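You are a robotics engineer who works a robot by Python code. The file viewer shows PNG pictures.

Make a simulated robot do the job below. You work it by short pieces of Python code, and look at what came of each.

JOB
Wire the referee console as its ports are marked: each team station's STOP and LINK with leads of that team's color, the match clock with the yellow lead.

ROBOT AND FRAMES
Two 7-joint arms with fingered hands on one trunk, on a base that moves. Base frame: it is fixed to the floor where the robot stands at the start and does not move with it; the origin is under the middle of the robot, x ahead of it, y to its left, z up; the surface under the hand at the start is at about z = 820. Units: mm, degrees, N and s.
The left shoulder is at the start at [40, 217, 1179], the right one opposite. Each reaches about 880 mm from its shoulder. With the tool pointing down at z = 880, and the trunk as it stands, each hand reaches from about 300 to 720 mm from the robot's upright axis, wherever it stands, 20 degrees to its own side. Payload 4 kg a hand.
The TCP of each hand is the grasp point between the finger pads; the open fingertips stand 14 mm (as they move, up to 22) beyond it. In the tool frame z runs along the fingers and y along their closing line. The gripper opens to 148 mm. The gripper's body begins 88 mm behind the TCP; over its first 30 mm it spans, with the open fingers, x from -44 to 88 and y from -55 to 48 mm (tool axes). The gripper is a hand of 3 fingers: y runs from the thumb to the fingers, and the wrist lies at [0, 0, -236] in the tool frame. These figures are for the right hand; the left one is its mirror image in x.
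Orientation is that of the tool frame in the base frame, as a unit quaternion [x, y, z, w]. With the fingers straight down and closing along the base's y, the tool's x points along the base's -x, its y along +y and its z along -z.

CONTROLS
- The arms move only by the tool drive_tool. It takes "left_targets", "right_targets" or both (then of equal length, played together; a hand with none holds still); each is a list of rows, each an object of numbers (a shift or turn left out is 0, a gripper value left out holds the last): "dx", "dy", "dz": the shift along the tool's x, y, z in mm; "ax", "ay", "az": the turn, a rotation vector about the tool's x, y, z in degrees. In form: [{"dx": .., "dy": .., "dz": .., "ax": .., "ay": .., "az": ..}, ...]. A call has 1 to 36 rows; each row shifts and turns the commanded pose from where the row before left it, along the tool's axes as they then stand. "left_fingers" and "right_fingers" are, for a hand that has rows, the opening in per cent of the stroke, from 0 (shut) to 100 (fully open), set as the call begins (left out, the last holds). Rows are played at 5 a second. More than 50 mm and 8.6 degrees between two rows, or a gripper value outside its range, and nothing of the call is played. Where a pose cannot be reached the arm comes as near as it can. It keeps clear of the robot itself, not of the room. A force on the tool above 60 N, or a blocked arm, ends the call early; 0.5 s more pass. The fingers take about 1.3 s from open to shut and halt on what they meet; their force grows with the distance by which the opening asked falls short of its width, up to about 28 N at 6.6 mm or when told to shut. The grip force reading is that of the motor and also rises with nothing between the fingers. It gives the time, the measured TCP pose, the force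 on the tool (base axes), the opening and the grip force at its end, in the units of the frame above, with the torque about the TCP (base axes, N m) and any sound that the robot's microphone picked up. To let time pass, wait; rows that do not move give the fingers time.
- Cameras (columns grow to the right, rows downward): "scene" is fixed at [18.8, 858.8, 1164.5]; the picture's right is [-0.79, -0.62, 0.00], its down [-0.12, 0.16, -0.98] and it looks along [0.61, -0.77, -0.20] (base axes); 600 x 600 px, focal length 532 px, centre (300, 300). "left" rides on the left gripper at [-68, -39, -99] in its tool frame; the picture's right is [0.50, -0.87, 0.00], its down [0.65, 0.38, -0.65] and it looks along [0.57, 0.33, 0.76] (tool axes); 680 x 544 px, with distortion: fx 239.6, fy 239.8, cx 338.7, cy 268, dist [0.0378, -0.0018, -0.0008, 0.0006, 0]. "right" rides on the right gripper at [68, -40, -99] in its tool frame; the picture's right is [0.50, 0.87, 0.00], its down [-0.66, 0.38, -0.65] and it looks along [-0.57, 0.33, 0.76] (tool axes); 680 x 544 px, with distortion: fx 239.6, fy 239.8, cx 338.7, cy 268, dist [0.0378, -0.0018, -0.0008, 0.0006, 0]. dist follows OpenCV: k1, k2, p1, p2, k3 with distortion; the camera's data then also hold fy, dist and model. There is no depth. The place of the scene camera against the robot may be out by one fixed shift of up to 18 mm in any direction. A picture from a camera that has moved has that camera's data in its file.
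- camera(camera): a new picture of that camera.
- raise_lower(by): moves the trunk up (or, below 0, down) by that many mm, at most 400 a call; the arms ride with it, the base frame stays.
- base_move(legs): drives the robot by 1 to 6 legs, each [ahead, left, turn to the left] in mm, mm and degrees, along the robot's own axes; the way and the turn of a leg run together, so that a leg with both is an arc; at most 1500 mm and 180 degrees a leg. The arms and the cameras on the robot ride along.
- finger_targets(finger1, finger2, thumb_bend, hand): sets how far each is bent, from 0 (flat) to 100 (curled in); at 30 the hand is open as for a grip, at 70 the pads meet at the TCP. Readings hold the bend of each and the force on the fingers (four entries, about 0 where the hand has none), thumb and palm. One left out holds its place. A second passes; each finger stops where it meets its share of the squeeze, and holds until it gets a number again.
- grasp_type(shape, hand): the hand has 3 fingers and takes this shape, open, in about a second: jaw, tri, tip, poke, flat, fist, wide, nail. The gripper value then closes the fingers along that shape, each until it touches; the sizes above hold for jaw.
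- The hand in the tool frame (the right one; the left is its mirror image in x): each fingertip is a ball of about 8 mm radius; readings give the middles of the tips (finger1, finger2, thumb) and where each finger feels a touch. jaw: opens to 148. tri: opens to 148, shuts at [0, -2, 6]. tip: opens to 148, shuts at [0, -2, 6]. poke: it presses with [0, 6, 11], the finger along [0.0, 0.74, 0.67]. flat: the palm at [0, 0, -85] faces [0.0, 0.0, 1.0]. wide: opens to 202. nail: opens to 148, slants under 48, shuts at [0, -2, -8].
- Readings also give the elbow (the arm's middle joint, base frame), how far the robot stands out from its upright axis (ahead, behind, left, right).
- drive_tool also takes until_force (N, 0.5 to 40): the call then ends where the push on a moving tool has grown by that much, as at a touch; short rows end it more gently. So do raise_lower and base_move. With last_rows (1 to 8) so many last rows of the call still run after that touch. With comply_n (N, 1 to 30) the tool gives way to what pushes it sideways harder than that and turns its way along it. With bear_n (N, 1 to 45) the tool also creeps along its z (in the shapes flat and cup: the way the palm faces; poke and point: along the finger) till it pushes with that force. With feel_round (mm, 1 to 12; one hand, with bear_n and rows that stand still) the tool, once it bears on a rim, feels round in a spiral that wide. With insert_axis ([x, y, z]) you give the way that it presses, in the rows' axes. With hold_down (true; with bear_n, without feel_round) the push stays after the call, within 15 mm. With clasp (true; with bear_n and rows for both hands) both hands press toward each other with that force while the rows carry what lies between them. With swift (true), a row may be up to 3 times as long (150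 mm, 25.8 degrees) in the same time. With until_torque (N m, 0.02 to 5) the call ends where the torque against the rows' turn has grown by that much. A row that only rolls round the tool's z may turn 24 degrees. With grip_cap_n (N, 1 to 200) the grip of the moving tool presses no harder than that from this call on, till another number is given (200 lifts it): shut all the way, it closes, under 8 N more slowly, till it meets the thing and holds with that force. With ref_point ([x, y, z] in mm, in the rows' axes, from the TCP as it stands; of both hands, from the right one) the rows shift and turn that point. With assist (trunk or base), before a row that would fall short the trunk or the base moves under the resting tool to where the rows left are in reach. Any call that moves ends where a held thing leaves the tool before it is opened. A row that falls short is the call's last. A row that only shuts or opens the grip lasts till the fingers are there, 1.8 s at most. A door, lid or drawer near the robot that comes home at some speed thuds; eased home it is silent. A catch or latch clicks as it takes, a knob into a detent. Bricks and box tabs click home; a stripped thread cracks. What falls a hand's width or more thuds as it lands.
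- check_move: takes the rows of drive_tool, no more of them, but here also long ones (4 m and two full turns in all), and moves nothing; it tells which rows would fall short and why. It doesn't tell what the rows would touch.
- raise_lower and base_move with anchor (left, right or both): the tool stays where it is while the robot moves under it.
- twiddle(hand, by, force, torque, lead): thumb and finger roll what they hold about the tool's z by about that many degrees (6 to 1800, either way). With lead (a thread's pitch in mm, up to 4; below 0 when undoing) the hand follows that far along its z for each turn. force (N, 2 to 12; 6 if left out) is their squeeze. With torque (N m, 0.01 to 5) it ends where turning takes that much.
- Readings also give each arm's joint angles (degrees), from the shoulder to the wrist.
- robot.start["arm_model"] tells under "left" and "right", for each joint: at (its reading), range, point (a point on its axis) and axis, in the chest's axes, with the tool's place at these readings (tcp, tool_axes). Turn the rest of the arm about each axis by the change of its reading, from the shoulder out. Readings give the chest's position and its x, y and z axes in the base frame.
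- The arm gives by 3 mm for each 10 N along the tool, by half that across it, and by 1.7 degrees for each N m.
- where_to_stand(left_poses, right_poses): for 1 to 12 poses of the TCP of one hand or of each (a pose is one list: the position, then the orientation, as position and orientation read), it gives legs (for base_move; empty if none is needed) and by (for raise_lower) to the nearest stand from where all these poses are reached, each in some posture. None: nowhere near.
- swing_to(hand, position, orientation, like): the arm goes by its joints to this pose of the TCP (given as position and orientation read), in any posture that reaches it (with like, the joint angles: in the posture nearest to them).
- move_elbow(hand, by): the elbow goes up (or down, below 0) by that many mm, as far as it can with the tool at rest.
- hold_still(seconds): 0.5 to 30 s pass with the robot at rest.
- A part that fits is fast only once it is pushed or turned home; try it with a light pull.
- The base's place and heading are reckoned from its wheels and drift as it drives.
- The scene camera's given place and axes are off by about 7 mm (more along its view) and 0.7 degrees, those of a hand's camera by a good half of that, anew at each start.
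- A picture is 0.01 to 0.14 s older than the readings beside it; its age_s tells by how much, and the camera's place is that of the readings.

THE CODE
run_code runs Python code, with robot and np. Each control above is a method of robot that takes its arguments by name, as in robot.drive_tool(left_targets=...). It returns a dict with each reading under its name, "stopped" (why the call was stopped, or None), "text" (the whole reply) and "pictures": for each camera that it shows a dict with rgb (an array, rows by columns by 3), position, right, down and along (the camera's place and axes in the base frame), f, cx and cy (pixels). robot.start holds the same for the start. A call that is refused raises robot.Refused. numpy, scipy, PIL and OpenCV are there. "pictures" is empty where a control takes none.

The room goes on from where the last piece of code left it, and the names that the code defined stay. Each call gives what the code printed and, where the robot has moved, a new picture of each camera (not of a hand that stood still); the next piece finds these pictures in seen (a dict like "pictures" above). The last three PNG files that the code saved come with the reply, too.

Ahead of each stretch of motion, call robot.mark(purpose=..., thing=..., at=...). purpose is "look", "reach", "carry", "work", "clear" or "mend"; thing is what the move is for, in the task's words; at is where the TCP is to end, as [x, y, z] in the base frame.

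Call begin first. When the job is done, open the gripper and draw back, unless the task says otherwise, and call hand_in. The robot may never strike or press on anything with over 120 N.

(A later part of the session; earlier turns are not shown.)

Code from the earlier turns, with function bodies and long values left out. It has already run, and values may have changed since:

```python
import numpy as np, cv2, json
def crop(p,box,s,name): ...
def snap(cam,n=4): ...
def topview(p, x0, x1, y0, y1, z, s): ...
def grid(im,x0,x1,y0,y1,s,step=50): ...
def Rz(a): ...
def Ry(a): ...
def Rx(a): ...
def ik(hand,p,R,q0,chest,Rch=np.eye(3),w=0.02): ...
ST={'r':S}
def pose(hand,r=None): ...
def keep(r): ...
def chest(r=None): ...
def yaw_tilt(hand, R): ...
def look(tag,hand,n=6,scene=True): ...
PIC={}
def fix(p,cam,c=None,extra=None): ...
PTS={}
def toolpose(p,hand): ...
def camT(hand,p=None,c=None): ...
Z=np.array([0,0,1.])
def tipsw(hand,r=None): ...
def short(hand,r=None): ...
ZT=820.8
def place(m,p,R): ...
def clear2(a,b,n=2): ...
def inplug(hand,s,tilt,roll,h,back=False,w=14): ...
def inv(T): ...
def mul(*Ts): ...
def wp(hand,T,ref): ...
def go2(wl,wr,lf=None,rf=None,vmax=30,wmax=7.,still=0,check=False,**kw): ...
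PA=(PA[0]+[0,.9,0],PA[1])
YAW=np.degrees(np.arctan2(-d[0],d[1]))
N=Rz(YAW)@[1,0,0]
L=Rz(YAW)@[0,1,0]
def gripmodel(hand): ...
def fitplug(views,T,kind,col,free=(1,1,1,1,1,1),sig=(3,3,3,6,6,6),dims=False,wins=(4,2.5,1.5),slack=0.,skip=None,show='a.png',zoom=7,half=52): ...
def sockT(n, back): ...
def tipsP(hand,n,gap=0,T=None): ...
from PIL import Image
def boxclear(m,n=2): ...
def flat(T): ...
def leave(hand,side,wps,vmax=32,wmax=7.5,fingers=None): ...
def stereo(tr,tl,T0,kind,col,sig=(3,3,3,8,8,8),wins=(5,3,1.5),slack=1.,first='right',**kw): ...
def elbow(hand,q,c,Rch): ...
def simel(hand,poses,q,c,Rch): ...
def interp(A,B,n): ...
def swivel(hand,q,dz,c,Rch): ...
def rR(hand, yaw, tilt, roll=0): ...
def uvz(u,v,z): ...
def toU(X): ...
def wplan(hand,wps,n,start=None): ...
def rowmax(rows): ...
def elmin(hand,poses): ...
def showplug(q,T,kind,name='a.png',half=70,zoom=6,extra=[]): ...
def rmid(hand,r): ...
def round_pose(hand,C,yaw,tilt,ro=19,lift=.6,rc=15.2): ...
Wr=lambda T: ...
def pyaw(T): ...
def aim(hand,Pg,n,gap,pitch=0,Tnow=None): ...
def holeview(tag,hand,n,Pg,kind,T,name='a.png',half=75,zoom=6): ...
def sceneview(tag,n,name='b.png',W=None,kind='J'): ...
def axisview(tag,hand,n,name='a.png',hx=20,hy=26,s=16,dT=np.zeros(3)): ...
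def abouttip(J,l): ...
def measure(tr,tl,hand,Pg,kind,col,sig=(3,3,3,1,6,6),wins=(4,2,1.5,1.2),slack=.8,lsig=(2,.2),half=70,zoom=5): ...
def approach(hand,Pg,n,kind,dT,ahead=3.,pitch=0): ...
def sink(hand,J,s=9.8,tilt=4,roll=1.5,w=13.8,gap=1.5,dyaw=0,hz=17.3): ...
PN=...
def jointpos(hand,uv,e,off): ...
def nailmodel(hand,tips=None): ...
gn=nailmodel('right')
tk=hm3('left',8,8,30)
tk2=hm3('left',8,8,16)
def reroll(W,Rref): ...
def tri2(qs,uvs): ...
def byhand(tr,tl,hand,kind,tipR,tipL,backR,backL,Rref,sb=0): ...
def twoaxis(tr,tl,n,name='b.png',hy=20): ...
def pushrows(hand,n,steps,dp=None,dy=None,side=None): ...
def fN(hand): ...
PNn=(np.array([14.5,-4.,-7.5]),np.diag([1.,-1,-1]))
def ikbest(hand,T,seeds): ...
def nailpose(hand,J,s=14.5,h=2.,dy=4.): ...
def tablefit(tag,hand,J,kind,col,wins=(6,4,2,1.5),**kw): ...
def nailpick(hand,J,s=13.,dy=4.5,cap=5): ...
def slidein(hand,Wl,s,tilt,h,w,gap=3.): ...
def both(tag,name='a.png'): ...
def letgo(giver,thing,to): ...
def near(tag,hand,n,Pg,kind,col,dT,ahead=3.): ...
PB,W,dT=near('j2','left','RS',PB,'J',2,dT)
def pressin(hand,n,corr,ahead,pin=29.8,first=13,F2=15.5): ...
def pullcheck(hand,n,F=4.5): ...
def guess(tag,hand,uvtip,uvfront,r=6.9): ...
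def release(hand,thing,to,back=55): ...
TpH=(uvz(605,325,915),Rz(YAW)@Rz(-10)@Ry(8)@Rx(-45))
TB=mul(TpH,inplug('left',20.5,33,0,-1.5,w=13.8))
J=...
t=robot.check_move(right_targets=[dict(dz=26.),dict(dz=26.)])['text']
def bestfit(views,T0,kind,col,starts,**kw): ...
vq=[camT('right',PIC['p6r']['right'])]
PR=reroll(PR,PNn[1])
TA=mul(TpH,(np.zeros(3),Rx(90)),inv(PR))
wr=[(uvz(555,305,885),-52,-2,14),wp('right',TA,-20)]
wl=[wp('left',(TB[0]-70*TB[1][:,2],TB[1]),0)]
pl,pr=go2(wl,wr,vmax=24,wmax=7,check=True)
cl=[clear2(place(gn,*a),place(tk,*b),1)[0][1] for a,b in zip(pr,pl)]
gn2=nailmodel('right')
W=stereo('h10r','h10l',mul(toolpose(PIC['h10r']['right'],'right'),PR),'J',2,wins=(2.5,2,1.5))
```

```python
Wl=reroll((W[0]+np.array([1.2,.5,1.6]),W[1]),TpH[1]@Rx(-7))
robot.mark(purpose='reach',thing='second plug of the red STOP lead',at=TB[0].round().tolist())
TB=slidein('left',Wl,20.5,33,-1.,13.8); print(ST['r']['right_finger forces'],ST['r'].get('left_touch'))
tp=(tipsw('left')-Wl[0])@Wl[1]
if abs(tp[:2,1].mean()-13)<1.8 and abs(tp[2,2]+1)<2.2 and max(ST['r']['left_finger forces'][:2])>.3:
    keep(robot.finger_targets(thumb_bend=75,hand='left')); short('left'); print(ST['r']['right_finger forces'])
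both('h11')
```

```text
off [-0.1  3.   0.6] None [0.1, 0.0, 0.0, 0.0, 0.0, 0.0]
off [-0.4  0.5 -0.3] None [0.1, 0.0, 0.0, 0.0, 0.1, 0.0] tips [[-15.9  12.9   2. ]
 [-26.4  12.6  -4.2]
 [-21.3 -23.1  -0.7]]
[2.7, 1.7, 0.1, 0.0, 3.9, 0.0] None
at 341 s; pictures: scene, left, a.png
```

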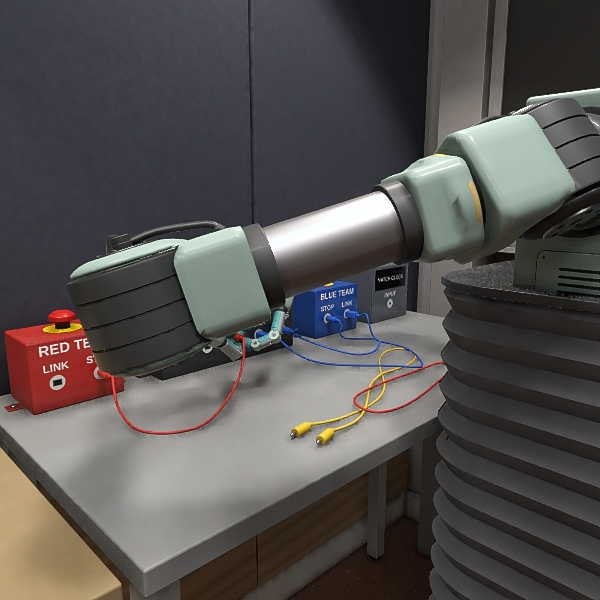

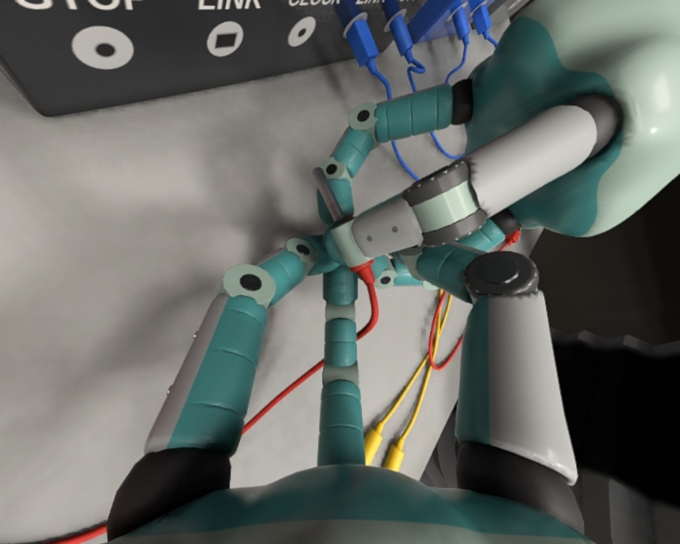

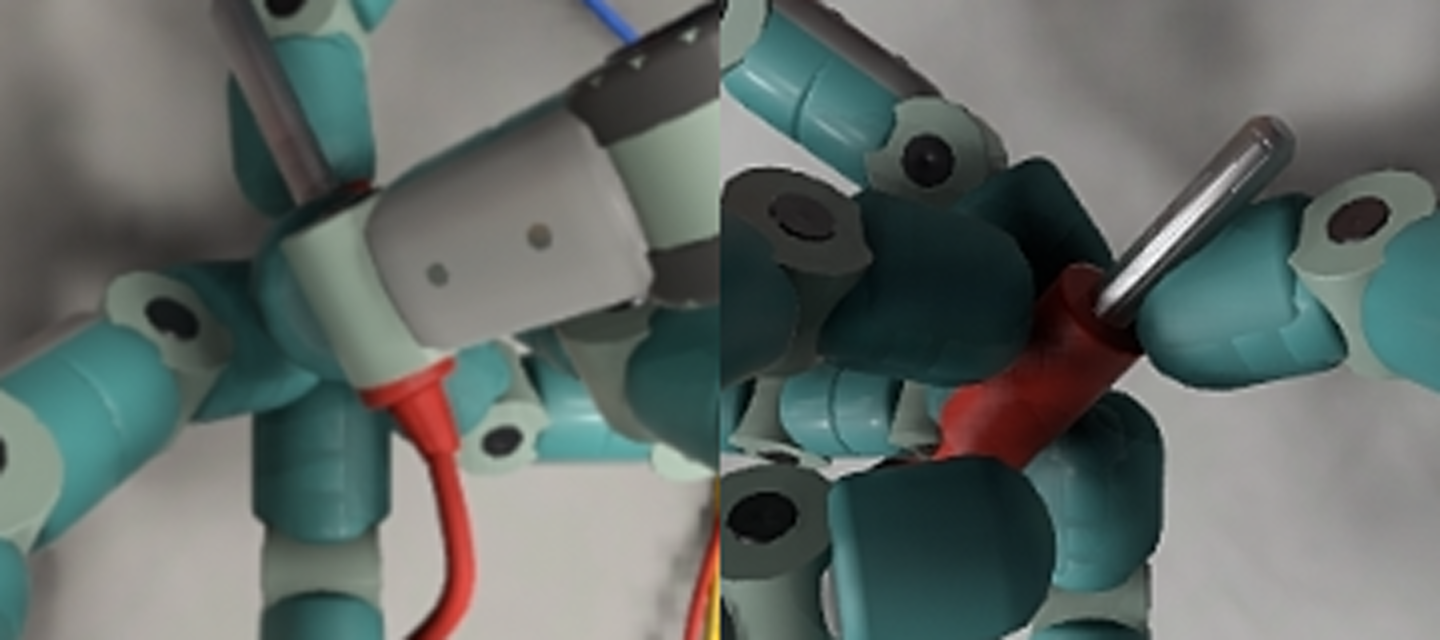

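```python
keep(robot.finger_targets(thumb_bend=75,hand='left')); short('left'); print(ST['r']['right_finger forces'])
ff=ST['r']['left_finger forces']
if ff[4]>17 and min(ff[:2])>5:
    PB=reroll(PB,pose('left')[1].T@Wl[1])
    T1=mul((PTS['cRS']-50*N+1*Z,Rz(YAW)@Rx(-38)),inv(PB)); print(np.array(yaw_tilt('left',T1[1])))
    letgo('right','second plug of the red STOP lead',uvz(605,205,950))
    robot.mark(purpose='carry',thing='second plug of the red STOP lead',at=T1[0].round().tolist())
    wl=[wp('left',T1,0)]; wr=[(uvz(605,205,950),-8,22,42)]
    pl,pr=go2(wl,wr,vmax=22,wmax=6,check=True); cl=[clear2(place(gn,*a),place(tk,*b),1)[0][1] for a,b in zip(pr,pl)]; print(min(cl),elmin('left',pl)[1:],boxclear(place(gn,*pr[-1])))
    if min(cl)>15:
        go2(wl,wr,vmax=22,wmax=6); short('left'); print(ST['r']['left_joint angles'])
        look('k1l','left'); look('k1r','right',scene=False)
        PB2,W,dT=measure('k1r','k1l','left',PB,'J',2,wins=(4,2,1.5))
```

```text
t 342.5 stop: None | p [622.8 259.5 913.4] ytr [-11.   21.9 -51.8] F [-0.4, 0.0, 3.3] mean [-0.82, -0.18, 1.97] T [-0.07, -0.03, -0.01]
   bend [69.0, 69.0, 68.0] ff [10.5, 10.1, 0.1, 0.1, 20.6, 0.0] grip 20.8 tips [[-6.9, 6.1, 6.1], [8.4, 5.0, 5.6], [0.2, -18.2, 9.7]]
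   + left_touch [[-5.5, 1.5, 10.4], [6.9, -0.5, 4.8], [0.4, -12.5, 8.5]]
   + right_touch [[10.5, 4.3, -6.0], [-11.5, 2.5, -3.9], [-1.9, -10.4, -4.3]]
   + stops so far 1
[3.5, 4.3, 0.0, 0.0, 4.4, 0.0]
[-19.1  48.3 -36.1]
giver grip 0.2
7 every row is in reach
left fingertips at the last pose, as now bent (base frame): [[710.0, 279.0, 862.0], [699.0, 276.0, 853.0], [700.0, 258.0, 869.0]]
right fingertips at the last pose, as now bent (base frame): [[644.0, 98.0, 954.0], [601.0, 116.0, 940.0], [626.0, 138.0, 975.0]]
24.1 (array([  49.,   56.,  -66.,   98., -120.,   29.,  -54.]), np.float64(0.0), 43) [(89.7, 'con', 'f1_2'), (171.7, 'blue', 'f1_2')]
t 348.9 stop: None | p [698.1 275.4 864.4] ytr [-19.2  48.2 -36. ] F [0.3, -0.9, 0.8] mean None T [0.01, 0.01, -0.01]
   bend [68.0, 69.0, 68.0] ff [11.1, 9.3, 0.0, 0.0, 19.2, 0.0] grip 19.9 tips [[-7.6, 5.6, 6.8], [7.0, 5.6, 7.3], [0.2, -17.7, 9.6]]
   + left_touch [[-7.0, 2.0, 10.9], [5.0, 1.5, 5.5], [-1.3, -12.8, 8.3]]
   + left joints allow a turn about the tool's z of [190.0, -290.0]
   + right joints allow a turn about the tool's z of [220.0, -250.0]
   + stops so far 1
[50.4, 57.3, -67.1, 99.1, -119.9, 28.4, -52.2]
seen ['cRS', 'cRL', 'cC'] shift NLZ [ 1.6  1.5 -0.4] +- [0.5 0.5 0.9] res [ 0.1  0.   0.  -0.1 -0.1  0. ]
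seen ['cRS', 'cRL', 'cC'] shift NLZ [0.6 0.5 1.4] +- [0.4 0.3 0.6] res [-0.   0.1 -0.  -0.1  0.   0. ]
fit n [83, 74] rms px 0.6 d [ 1.8 -1.9 -1.3 -0.  -3.6 -7.3] +- [0.3 0.2 0.8 0.  0.3 0.2] shift [[-0.2  0.6  0.5]]
plug in tool [-16.2  -4.1  20.8] pitch 7.2 yaw -3.6 tips [[-15.1  10.1   6. ]
 [-26.3  10.7  -3.3]
 [-20.3 -12.9  -1.4]]
at 349 s; pictures: scene, right, left, a.png
```

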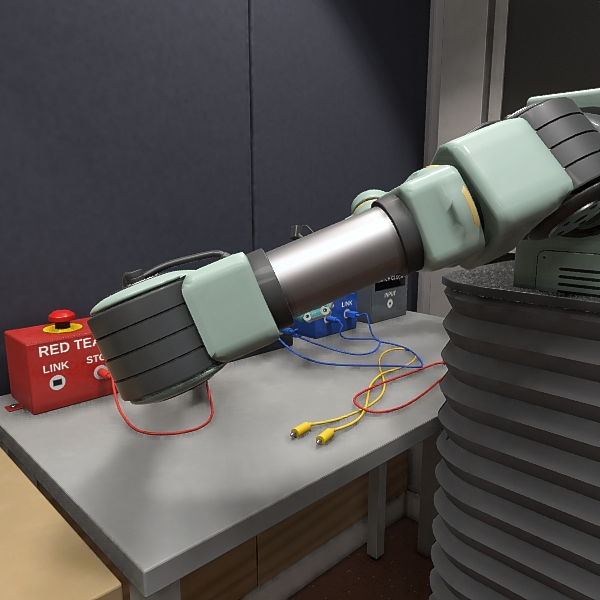

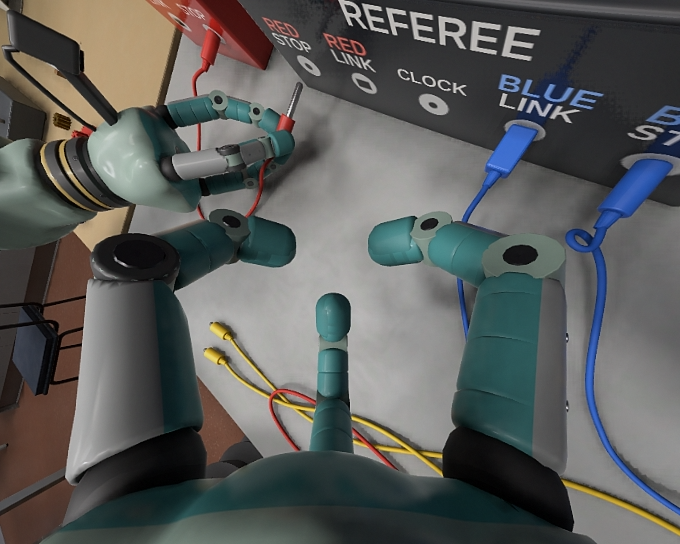

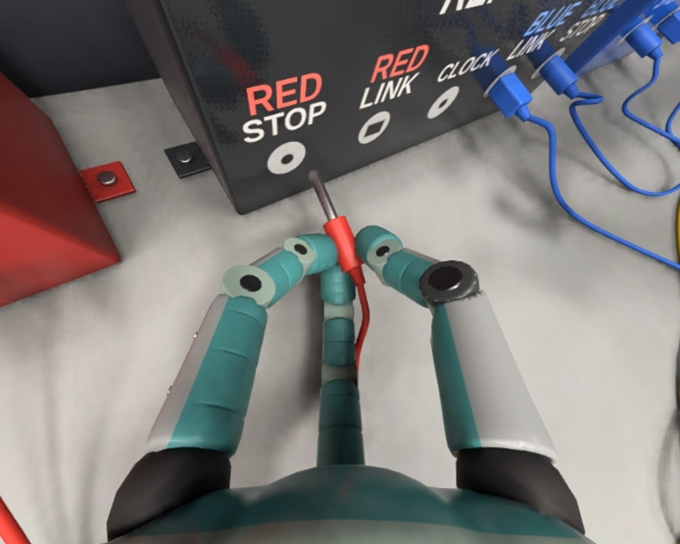

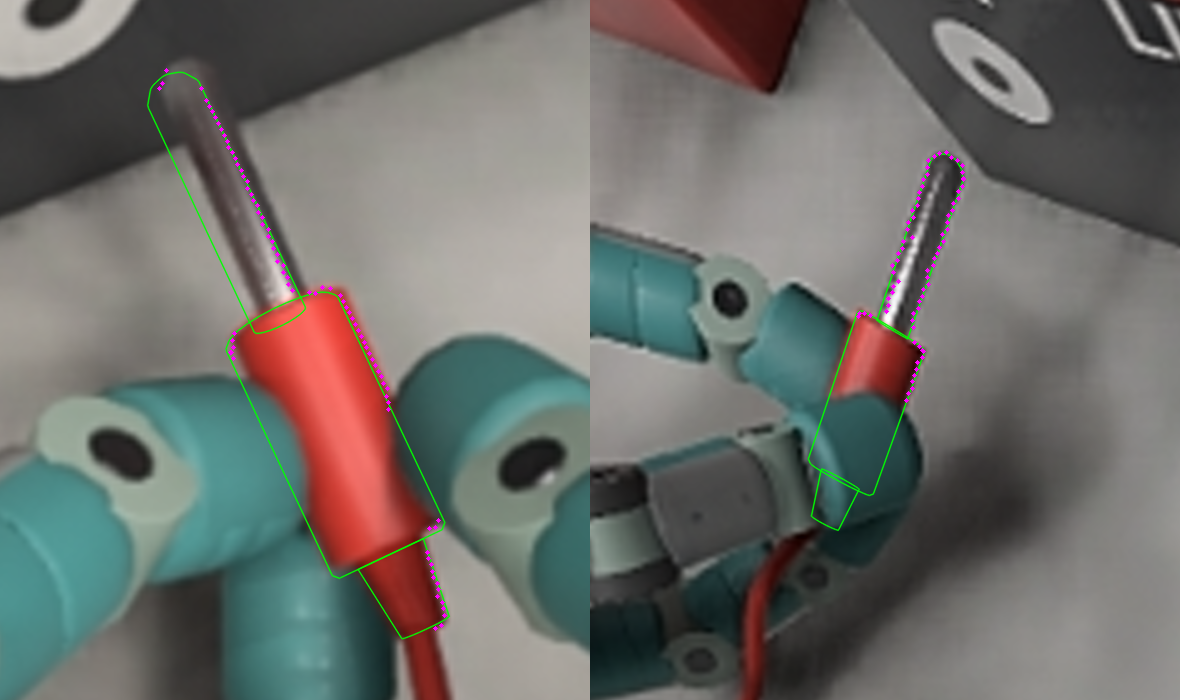

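```python
PB=byhand('k1r','k1l','left','J',(301,83),(313.5,172),(287.5,118),(334,221),Rz(YAW)@Rx(-38)); print(PB[0])
PB,W,dT=measure('k1r','k1l','left',PB,'J',2,wins=(2,1.5,1.2))
Tt=aim('left',PB,'cRS',0); print(np.array(yaw_tilt('left',Tt[1])),boxclear(place(gripmodel('left'),*Tt)), elmin('left',interp(pose('left'),aim('left',PB,'cRS',33),4))[1:])
```

```text
length 30.2
[-16.4  -6.2  18.1]
seen ['cRS', 'cRL', 'cC'] shift NLZ [ 1.6  1.5 -0.4] +- [0.5 0.5 0.9] res [ 0.1  0.   0.  -0.1 -0.1  0. ]
seen ['cRS', 'cRL', 'cC'] shift NLZ [0.6 0.5 1.4] +- [0.4 0.3 0.6] res [-0.   0.1 -0.  -0.1  0.   0. ]
fit n [120, 74] rms px 0.39 d [ 1.9  1.1 -2.2 -0.  -2.6 -0.5] +- [0.2 0.1 0.4 0.  0.3 0.1] shift [[-0.4  1.   0.4]]
plug in tool [-16.4  -5.2  21. ] pitch 8.9 yaw -5.2 tips [[-15.7  10.5   6.2]
 [-27.   10.7  -3.1]
 [-20.1 -12.6  -1.3]]
[ -7.3  37.2 -36.9] [(7.6, 'con', 'f-1'), (44.4, 'red', 'f-2')] (array([  56.,   54.,  -69.,   95., -121.,   40.,  -48.]), np.float64(0.0), 43)
at 349 s; pictures: a.png
```

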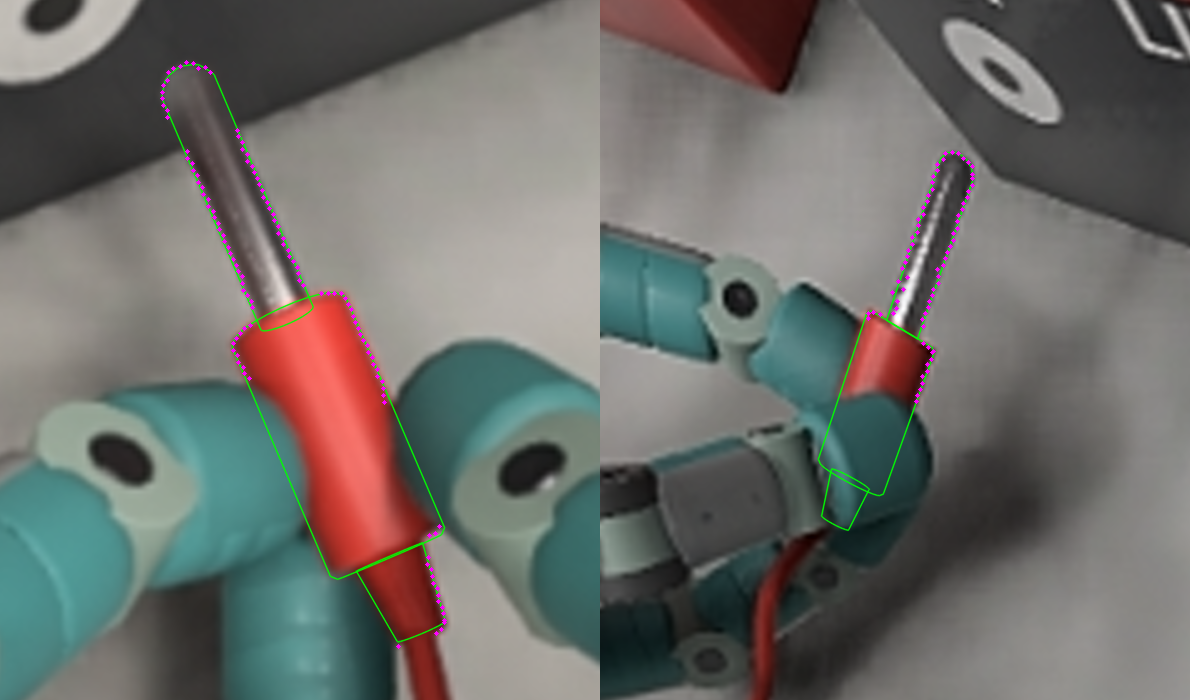

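```python
robot.mark(purpose='work',thing='second plug of the red STOP lead into the console RED STOP port',at=Tt[0].round().tolist())
PB,W,dT=near('k2','left','cRS',PB,'J',2,dT)
```

```text
None [55.5, 54.5, -67.9, 96.2, -121.8, 40.5, -47.4]
seen ['cRS', 'cRL', 'cC'] shift NLZ [ 1.7  1.5 -0.5] +- [0.5 0.5 0.9] res [ 0.1  0.1 -0.  -0.2 -0.1  0.1]
seen ['cRS', 'cRL', 'cC'] shift NLZ [ 0.   0.9 -0.2] +- [0.3 0.3 0.6] res [ 0.   0.1 -0.1 -0.1  0.  -0. ]
fit n [128, 69] rms px 0.4 d [ 0.1  0.  -0.1 -0.   0.1 -0.1] +- [0.1 0.1 0.4 0.  0.3 0.1] shift [[-0.1  0.2  0.9]]
plug in tool [-16.4  -5.2  21.2] pitch -0.0 yaw -0.0 tips [[-15.9  10.5   6.3]
 [-27.2  10.6  -3. ]
 [-20.2 -12.7  -1.2]]
tip [-1.   1.2 -0.4]
left camera at [-57.6  49.8 124.2] slope 0.4
right camera at [ -93.2 -204.   197.8] slope -1.03
at 350 s; pictures: scene, left, a.png, b.png
```

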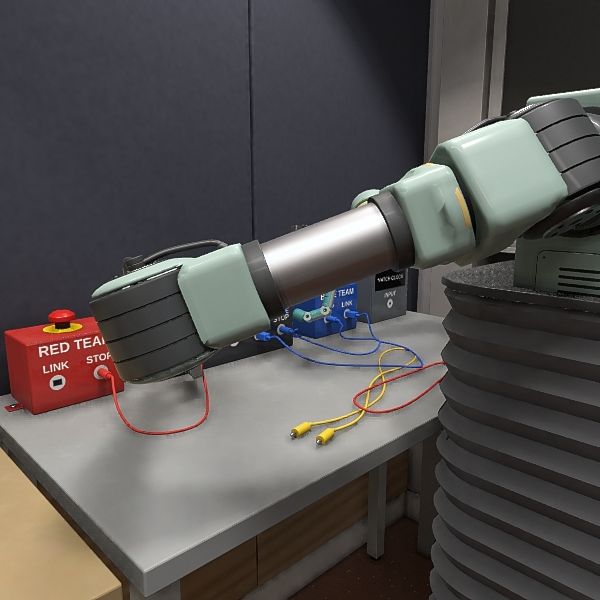

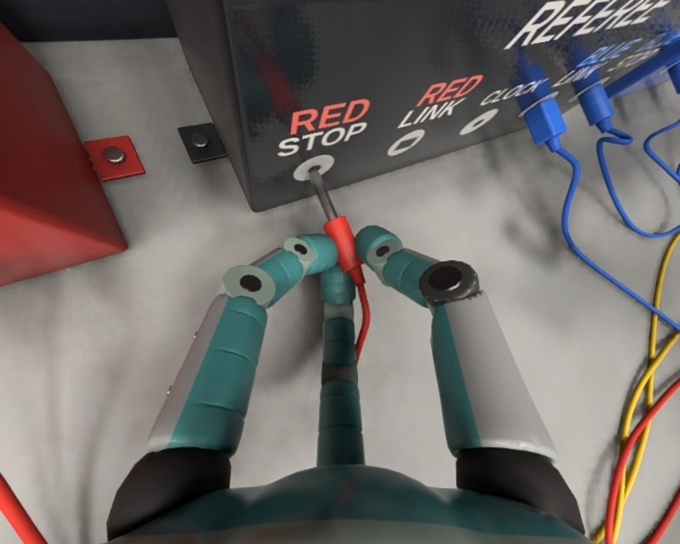

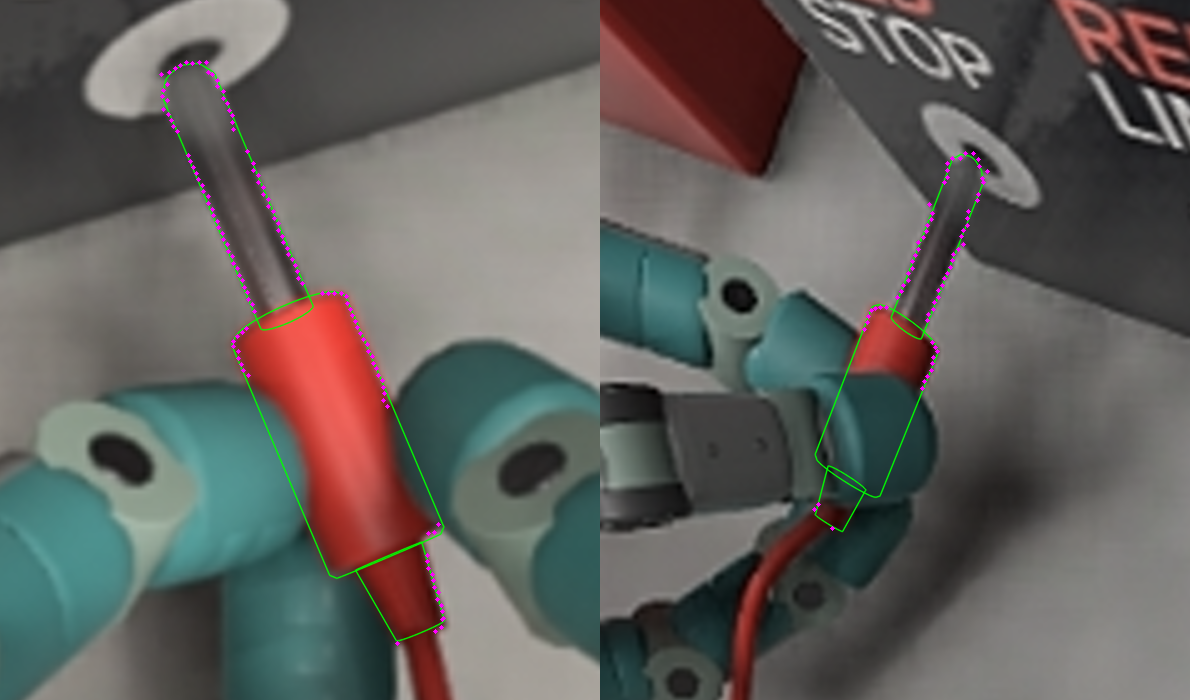

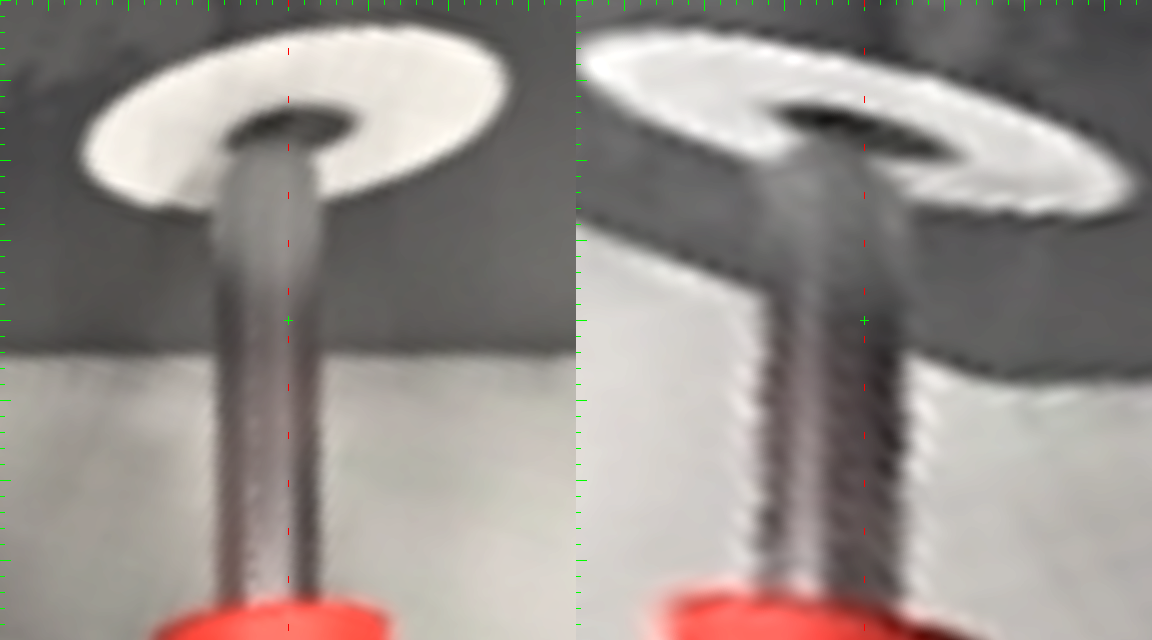

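```python
ok=pressin('left','cRS',-1.3*L-.4*Z,1.)
if ok and 'snap' in str(ST['r'].get('heard')) and -(np.array(ST['r']['left_ft_force'])@N)>10:
    pullcheck('left','cRS')
look('k3l','left'); look('k3r','right',scene=False); twoaxis('k3r','k3l','cRS')
```

```text
t 352.2 stop None at [683.1 366.  866.6] F(NLZ) [-2.1 -1.2  0.5] ff [6.1, 5.2, 0.1, 0.0, 13.6, 0.0]
moved [14.  -3.4  0.5]
t 354.5 stop None at [703.4 367.7 866.3] F(NLZ) [-10.1  -1.6   1. ] ff [10.1, 9.0, 0.0, 0.2, 20.1, 0.1] snap
moved [34.3 -1.6  0.2]
pressed with 10.1
t 356.1 stop None at [700.4 367.6 865.3] F(NLZ) [ 9.4 -0.7  0.2] ff [11.7, 9.4, 0.0, 0.1, 18.9, 0.1]
left camera at [-27.8  49.5 123.8] slope 0.4
right camera at [ -93.  -204.5  197.3] slope -1.04
at 356 s; pictures: scene, left, b.png
```

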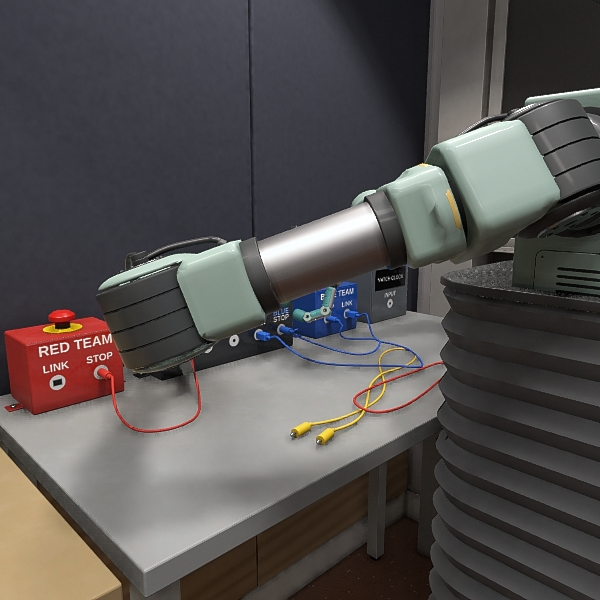

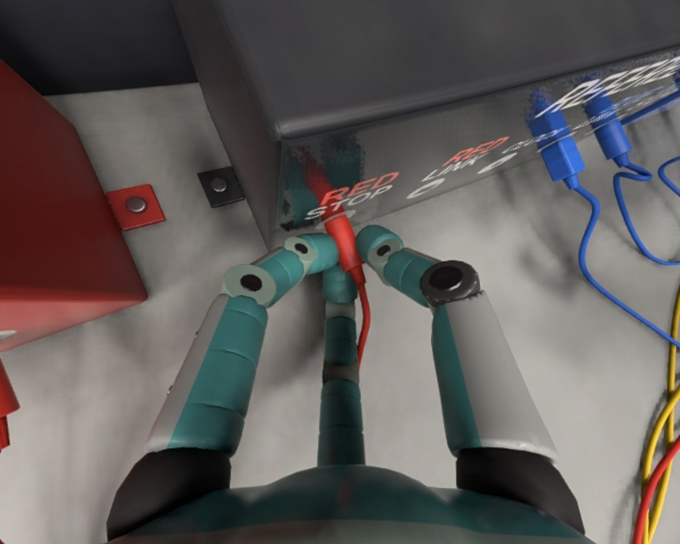

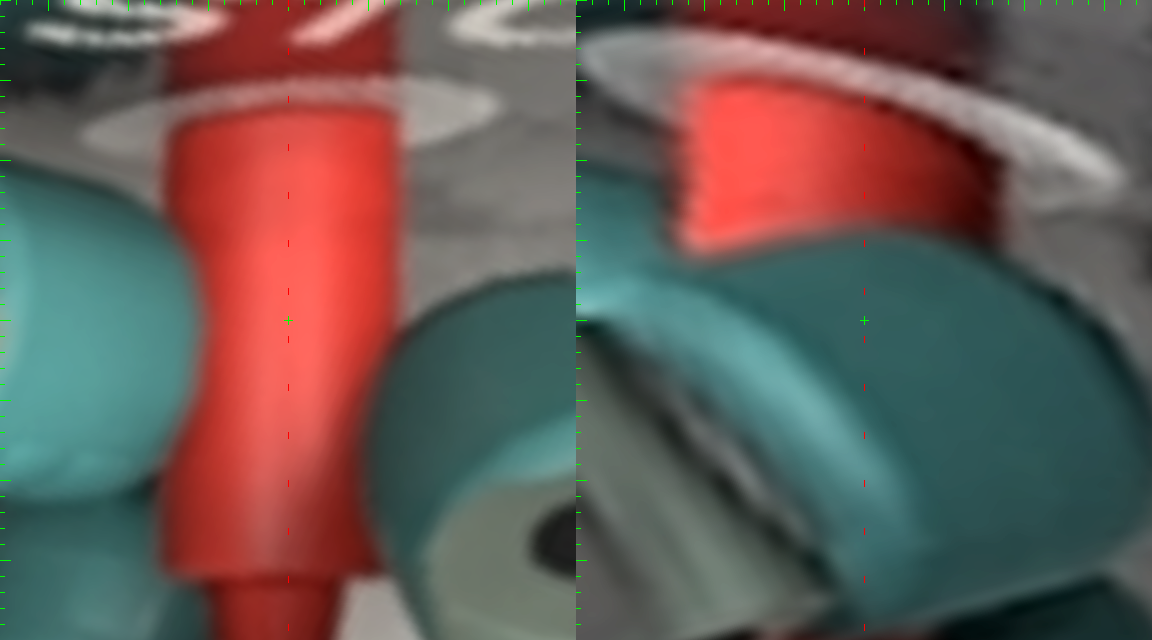

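```python
x0,x1,y0,y1=320,600,-200,360; ims=[]
for tg,h in(('k3r','right'),('h10l','left'),('h7r','right')):
    ims.append(grid(topview(fix(PIC[tg][h],h),x0,x1,y0,y1,ZT+4,2.2),x0,x1,y0,y1,2.2,50))
Image.fromarray(np.vstack(ims[:2])).save('a.png')
Image.fromarray(np.vstack([ims[2],grid(topview(fix(PIC['j1l']['scene'],'scene'),x0,x1,y0,y1,ZT+4,2.2),x0,x1,y0,y1,2.2,50)])).save('b.png')
crop(snap('scene',8),(280,330,460,460),7,'c.png')
```

```text
at 356 s; pictures: a.png, b.png, c.png
```

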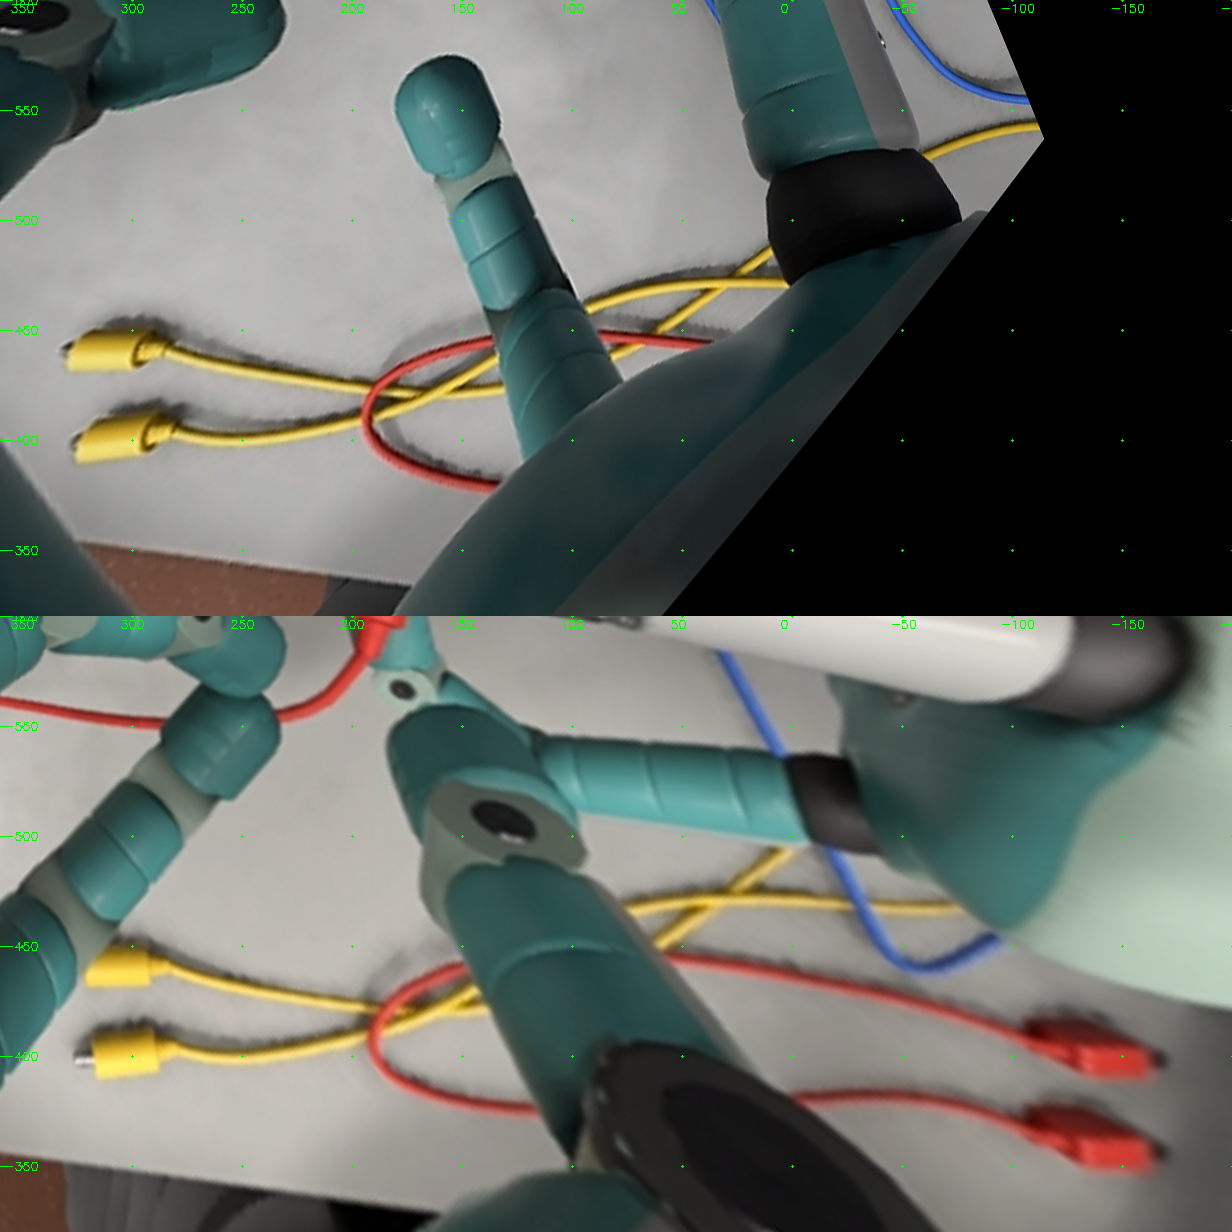

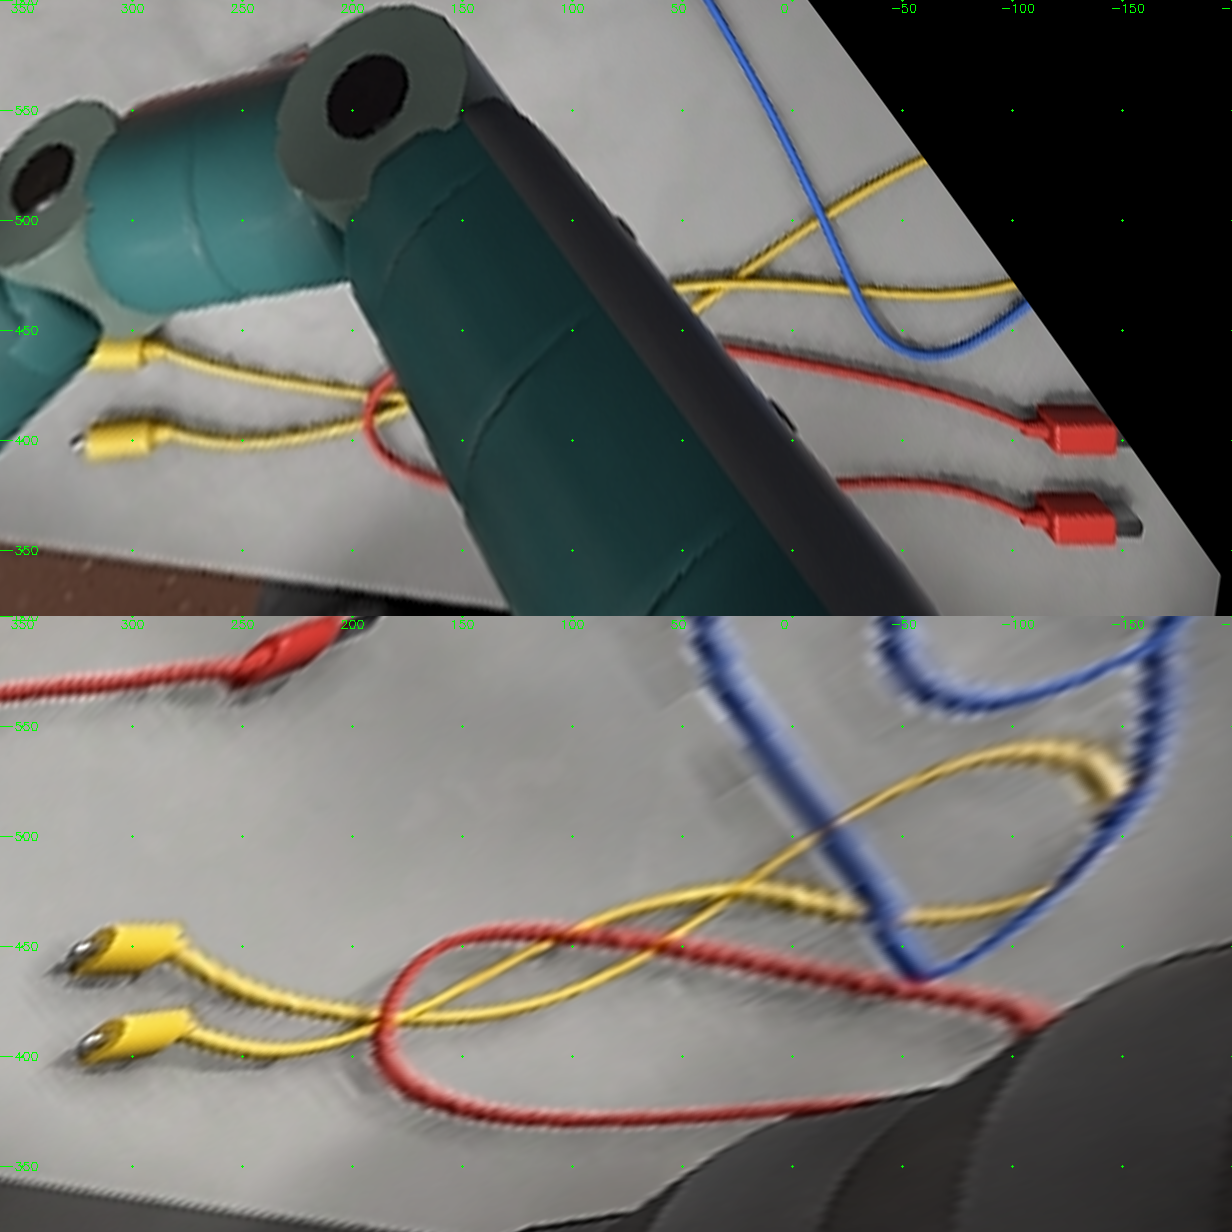

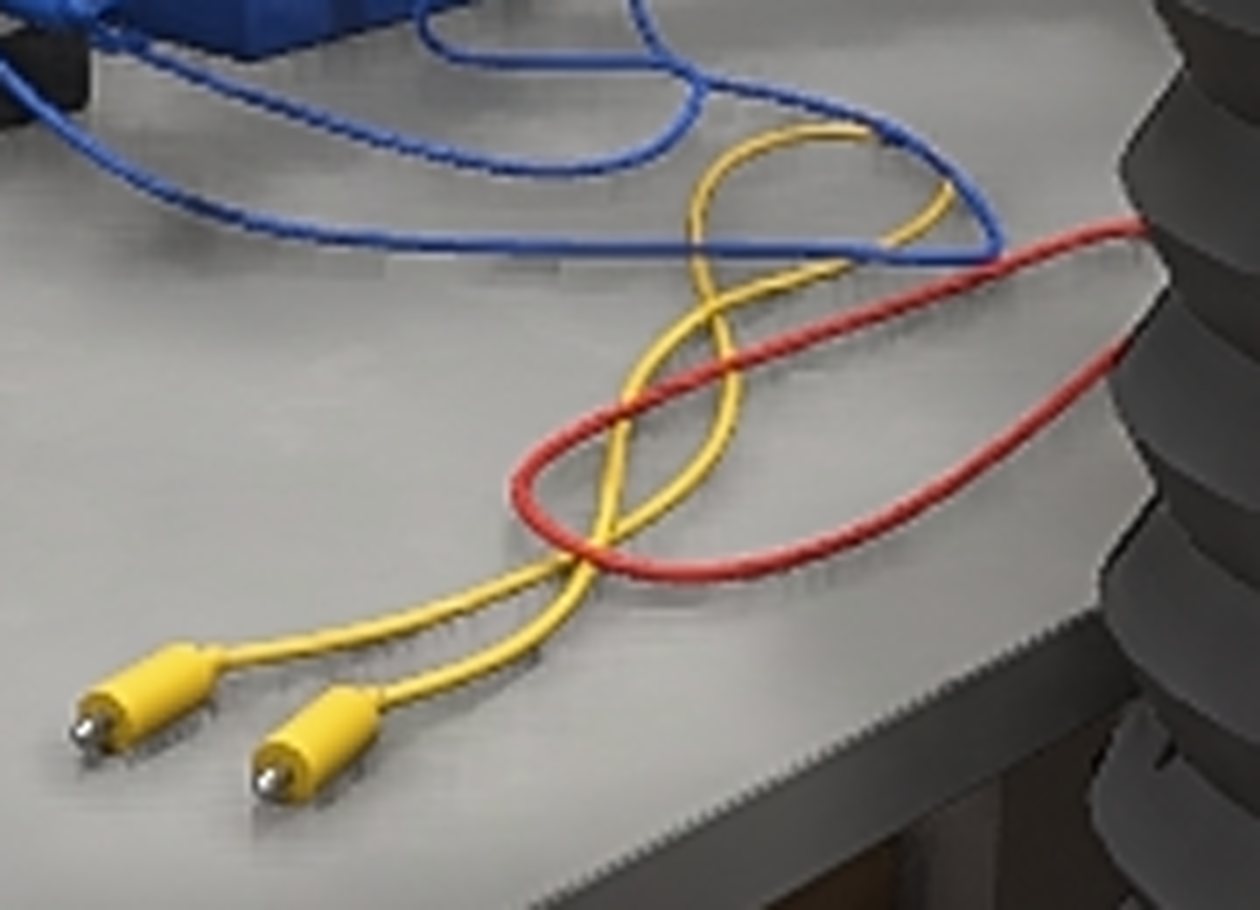

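```python
c,Rch=chest(); ql=np.array(ST['r']['left_joint angles']); print(c)
for n in ('cRL','RL'):
  for tilt in (37,41):
    rel=inplug('left',20,tilt,0,-1,w=15.15)
    for dz in (0,-50,-100):
        c2=c+[0,0,dz]; q=np.array([70,45,-85,100,-150,65,-35.]); o=[]
        for gap in (35,13,-8):
            q,e=ik('left',*mul(sockT(n,gap),rel),q,c2,Rch); o.append((q.round(),round(e,1),elbow('left',q,c2,Rch)[0].round()))
        print(n,tilt,dz,o[0],o[1][:2],o[2][0])
    print('   clear',boxclear(place(tk2,*mul(sockT(n,0),rel))))
m=place(tk2,*mul(sockT('cRL',0),inplug('left',20,38,0,-1,w=15.15))); cab=np.array([PTS['cRS']-k*N for k in range(0,45,3)]); print('to cRS plug',(np.linalg.norm(m[0][:,None,:3]-cab[None],axis=2)-m[0][:,None,3]-7).min())
print(PA[0],PA[1])
```

```text
[  71.4  126.9 1176.8]
cRL 37 0 (array([  78.,   37.,  -95.,  102., -162.,   81.,  -36.]), np.float64(0.0), array([ 394.,  545., 1109.])) (array([  78.,   35.,  -94.,   96., -159.,   78.,  -39.]), np.float64(0.0)) [  78.   33.  -93.   91. -157.   76.  -41.]
cRL 37 -50 (array([  84.,   38.,  -94.,  105., -157.,   85.,  -39.]), np.float64(0.0), array([ 396.,  549., 1092.])) (array([  84.,   36.,  -93.,   99., -155.,   82.,  -41.]), np.float64(0.0)) [  83.   34.  -93.   94. -153.   80.  -44.]
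cRL 37 -100 (array([  90.,   38.,  -94.,  106., -153.,   88.,  -41.]), np.float64(0.0), array([ 397.,  551., 1075.])) (array([  90.,   36.,  -93.,  100., -151.,   86.,  -44.]), np.float64(0.0)) [  89.   35.  -92.   95. -149.   84.  -47.]
   clear [(5.2, 'con', 'f-1'), (126.7, 'red', 'palm')]
cRL 41 0 (array([  86.,   36., -109.,  104., -164.,   74.,  -21.]), np.float64(0.0), array([ 402.,  541., 1144.])) (array([  85.,   35., -108.,   99., -161.,   71.,  -24.]), np.float64(0.0)) [  85.   33. -107.   94. -158.   68.  -26.]
cRL 41 -50 (array([  82.,   39.,  -94.,  107., -164.,   85.,  -36.]), np.float64(0.0), array([ 392.,  554., 1083.])) (array([  82.,   37.,  -93.,  102., -162.,   82.,  -38.]), np.float64(0.0)) [  82.   35.  -92.   97. -159.   80.  -40.]
cRL 41 -100 (array([  89.,   39.,  -94.,  109., -159.,   88.,  -38.]), np.float64(0.0), array([ 394.,  556., 1067.])) (array([  88.,   37.,  -93.,  104., -157.,   86.,  -41.]), np.float64(0.0)) [  88.   36.  -92.   98. -155.   83.  -43.]
   clear [(7.0, 'con', 'f-1'), (129.0, 'red', 'palm')]
RL 37 0 (array([  72.,   64.,  -86.,   87., -131.,   52.,  -70.]), np.float64(0.0), array([ 268.,  667., 1122.])) (array([  73.,   61.,  -86.,   81., -128.,   52.,  -73.]), np.float64(0.0)) [  73.   58.  -86.   75. -126.   51.  -77.]
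RL 37 -50 (array([  77.,   66.,  -84.,   90., -130.,   59.,  -74.]), np.float64(0.0), array([ 264.,  672., 1090.])) (array([  77.,   63.,  -84.,   84., -128.,   59.,  -77.]), np.float64(0.0)) [  78.   59.  -84.   78. -126.   59.  -80.]
RL 37 -100 (array([  82.,   67.,  -82.,   91., -129.,   67.,  -79.]), np.float64(0.0), array([ 263.,  674., 1057.])) (array([  82.,   63.,  -82.,   85., -128.,   67.,  -81.]), np.float64(0.0)) [  83.   60.  -82.   80. -126.   66.  -84.]
   clear [(5.2, 'red', 'f-1'), (47.5, 'btnR', 'cam')]
RL 41 0 (array([  71.,   66.,  -87.,   90., -136.,   47.,  -63.]), np.float64(0.0), array([ 259.,  671., 1120.])) (array([  72.,   63.,  -87.,   84., -132.,   46.,  -66.]), np.float64(0.0)) [  72.   59.  -87.   78. -129.   45.  -70.]
RL 41 -50 (array([  75.,   68.,  -85.,   93., -133.,   54.,  -68.]), np.float64(0.0), array([ 254.,  677., 1088.])) (array([  76.,   64.,  -84.,   87., -131.,   54.,  -71.]), np.float64(0.0)) [  77.   61.  -84.   82. -129.   53.  -74.]
RL 41 -100 (array([  80.,   69.,  -82.,   94., -131.,   62.,  -73.]), np.float64(0.0), array([ 252.,  680., 1054.])) (array([  81.,   65.,  -82.,   89., -130.,   61.,  -76.]), np.float64(0.0)) [  81.   62.  -82.   83. -128.   61.  -79.]
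   clear [(7.0, 'red', 'f-1'), (48.3, 'btnR', 'thnail')]
to cRS plug 27.07048111634078
[ 7.5 -2.7 13.8] [[ 1.   0.   0.3]
 [ 0.  -1.   0. ]
 [ 0.3 -0.  -1. ]]
at 356 s; pictures: none, as the robot has not moved
```

```python
TpH=(uvz(600,235,915),Rz(YAW)@Rz(-10)@Ry(8)@Rx(-45)); TB=mul(TpH,inplug('left',19.5,37,0,-1,w=15.15))
J=(np.array([408.,-139,ZT+7.6]),Rz(-91)@Rx(90)); Pn_,Rn_=nailpose('right',J,13)
wl=[wp('left',(TB[0]-110*TB[1][:,2],TB[1]),0)]; wr=[(uvz(520,70,935),-48,10,20),(Pn_+48*Z,pyaw(J),0,0)]
release('left','second plug of the red STOP lead',wl[-1][0])
pl,pr=go2(wl,wr,vmax=30,wmax=7,check=True); cl=[clear2(place(gn,*a),place(tk,*b),1)[0][1] for a,b in zip(pr,pl)]; e=elmin('right',pr+[(Pn_,Rn_)]); print(min(cl),min(e[0]),e[1:],elmin('left',pl)[1:],min(boxclear(place(tk,*a))[0] for a in pl))
if min(cl)>25 and min(e[0])>-410:
    robot.mark(purpose='reach',thing='first plug of the red LINK lead',at=Pn_.round().tolist())
    go2(wl,wr,rf=18,vmax=30,wmax=7); short('right'); print(toU(np.array(ST['r']['right_elbow'])))
    look('p7r','right'); J=fitplug([fix(PIC['p7r']['right'],'right')],J,'L',2,free=(1,1,0,0,1,0),sig=(4,4,1,1,6,1),wins=(6,4,2,1.5)); print(J[0],pyaw(J))
```

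```text
t 357.9 stop None at [700.3 369.3 866.7] F(NLZ) [ 1.2  1.2 -0.5] ff [3.1, 0.1, 0.0, 0.0, 0.0, 0.0]
t 359.6 stop None at [665.4 398.  898.7] F(NLZ) [-0.3 -0.5 -0.6] ff [0.1, 0.1, 0.0, 0.0, 0.0, 0.1]
15 every row is in reach
left fingertips at the last pose, as now bent (base frame): [[585.0, 246.0, 980.0], [563.0, 244.0, 971.0], [570.0, 220.0, 1000.0]]
right fingertips at the last pose, as now bent (base frame): [[388.0, -150.0, 878.0], [389.0, -101.0, 878.0], [431.0, -126.0, 878.0]]
144.2 -334 (array([  84.,   47., -107.,  126., -133.,   90.,   48.]), np.float64(0.0), 15) (array([  64.,   67.,  -66.,  123., -109.,   54.,  -43.]), np.float64(0.0), 21) (52.0, 'con', 'f-nail')
t 363.7 stop: None | p [ 402.2 -125.8  870. ] ytr [-91.1   0.1   0.1] F [-0.1, 1.1, 0.0] mean None T [0.02, -0.02, -0.02]
   bend [68.0, 68.0, 56.0] ff [0.0, 0.0, 0.0, 0.0, 0.1, 0.0] grip 0.0 tips [[18.1, 10.8, -8.5], [-17.8, 11.4, -7.9], [0.0, -21.5, -9.3]]
   + left joints allow a turn about the tool's z of [130.0, -260.0]
   + right joints allow a turn about the tool's z of [160.0, -240.0]
   + stops so far 1
[ 346.4 -336.  1163.1]
fit n [98] rms px 0.49 d [ 2.8  3.1  0.  -0.   0.7  0. ] +- [0.1 0.2 0.  0.  0.2 0. ]
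[ 408.  -141.8  831.5] -90.2674833439293
at 364 s; pictures: scene, right, left, a.png
```

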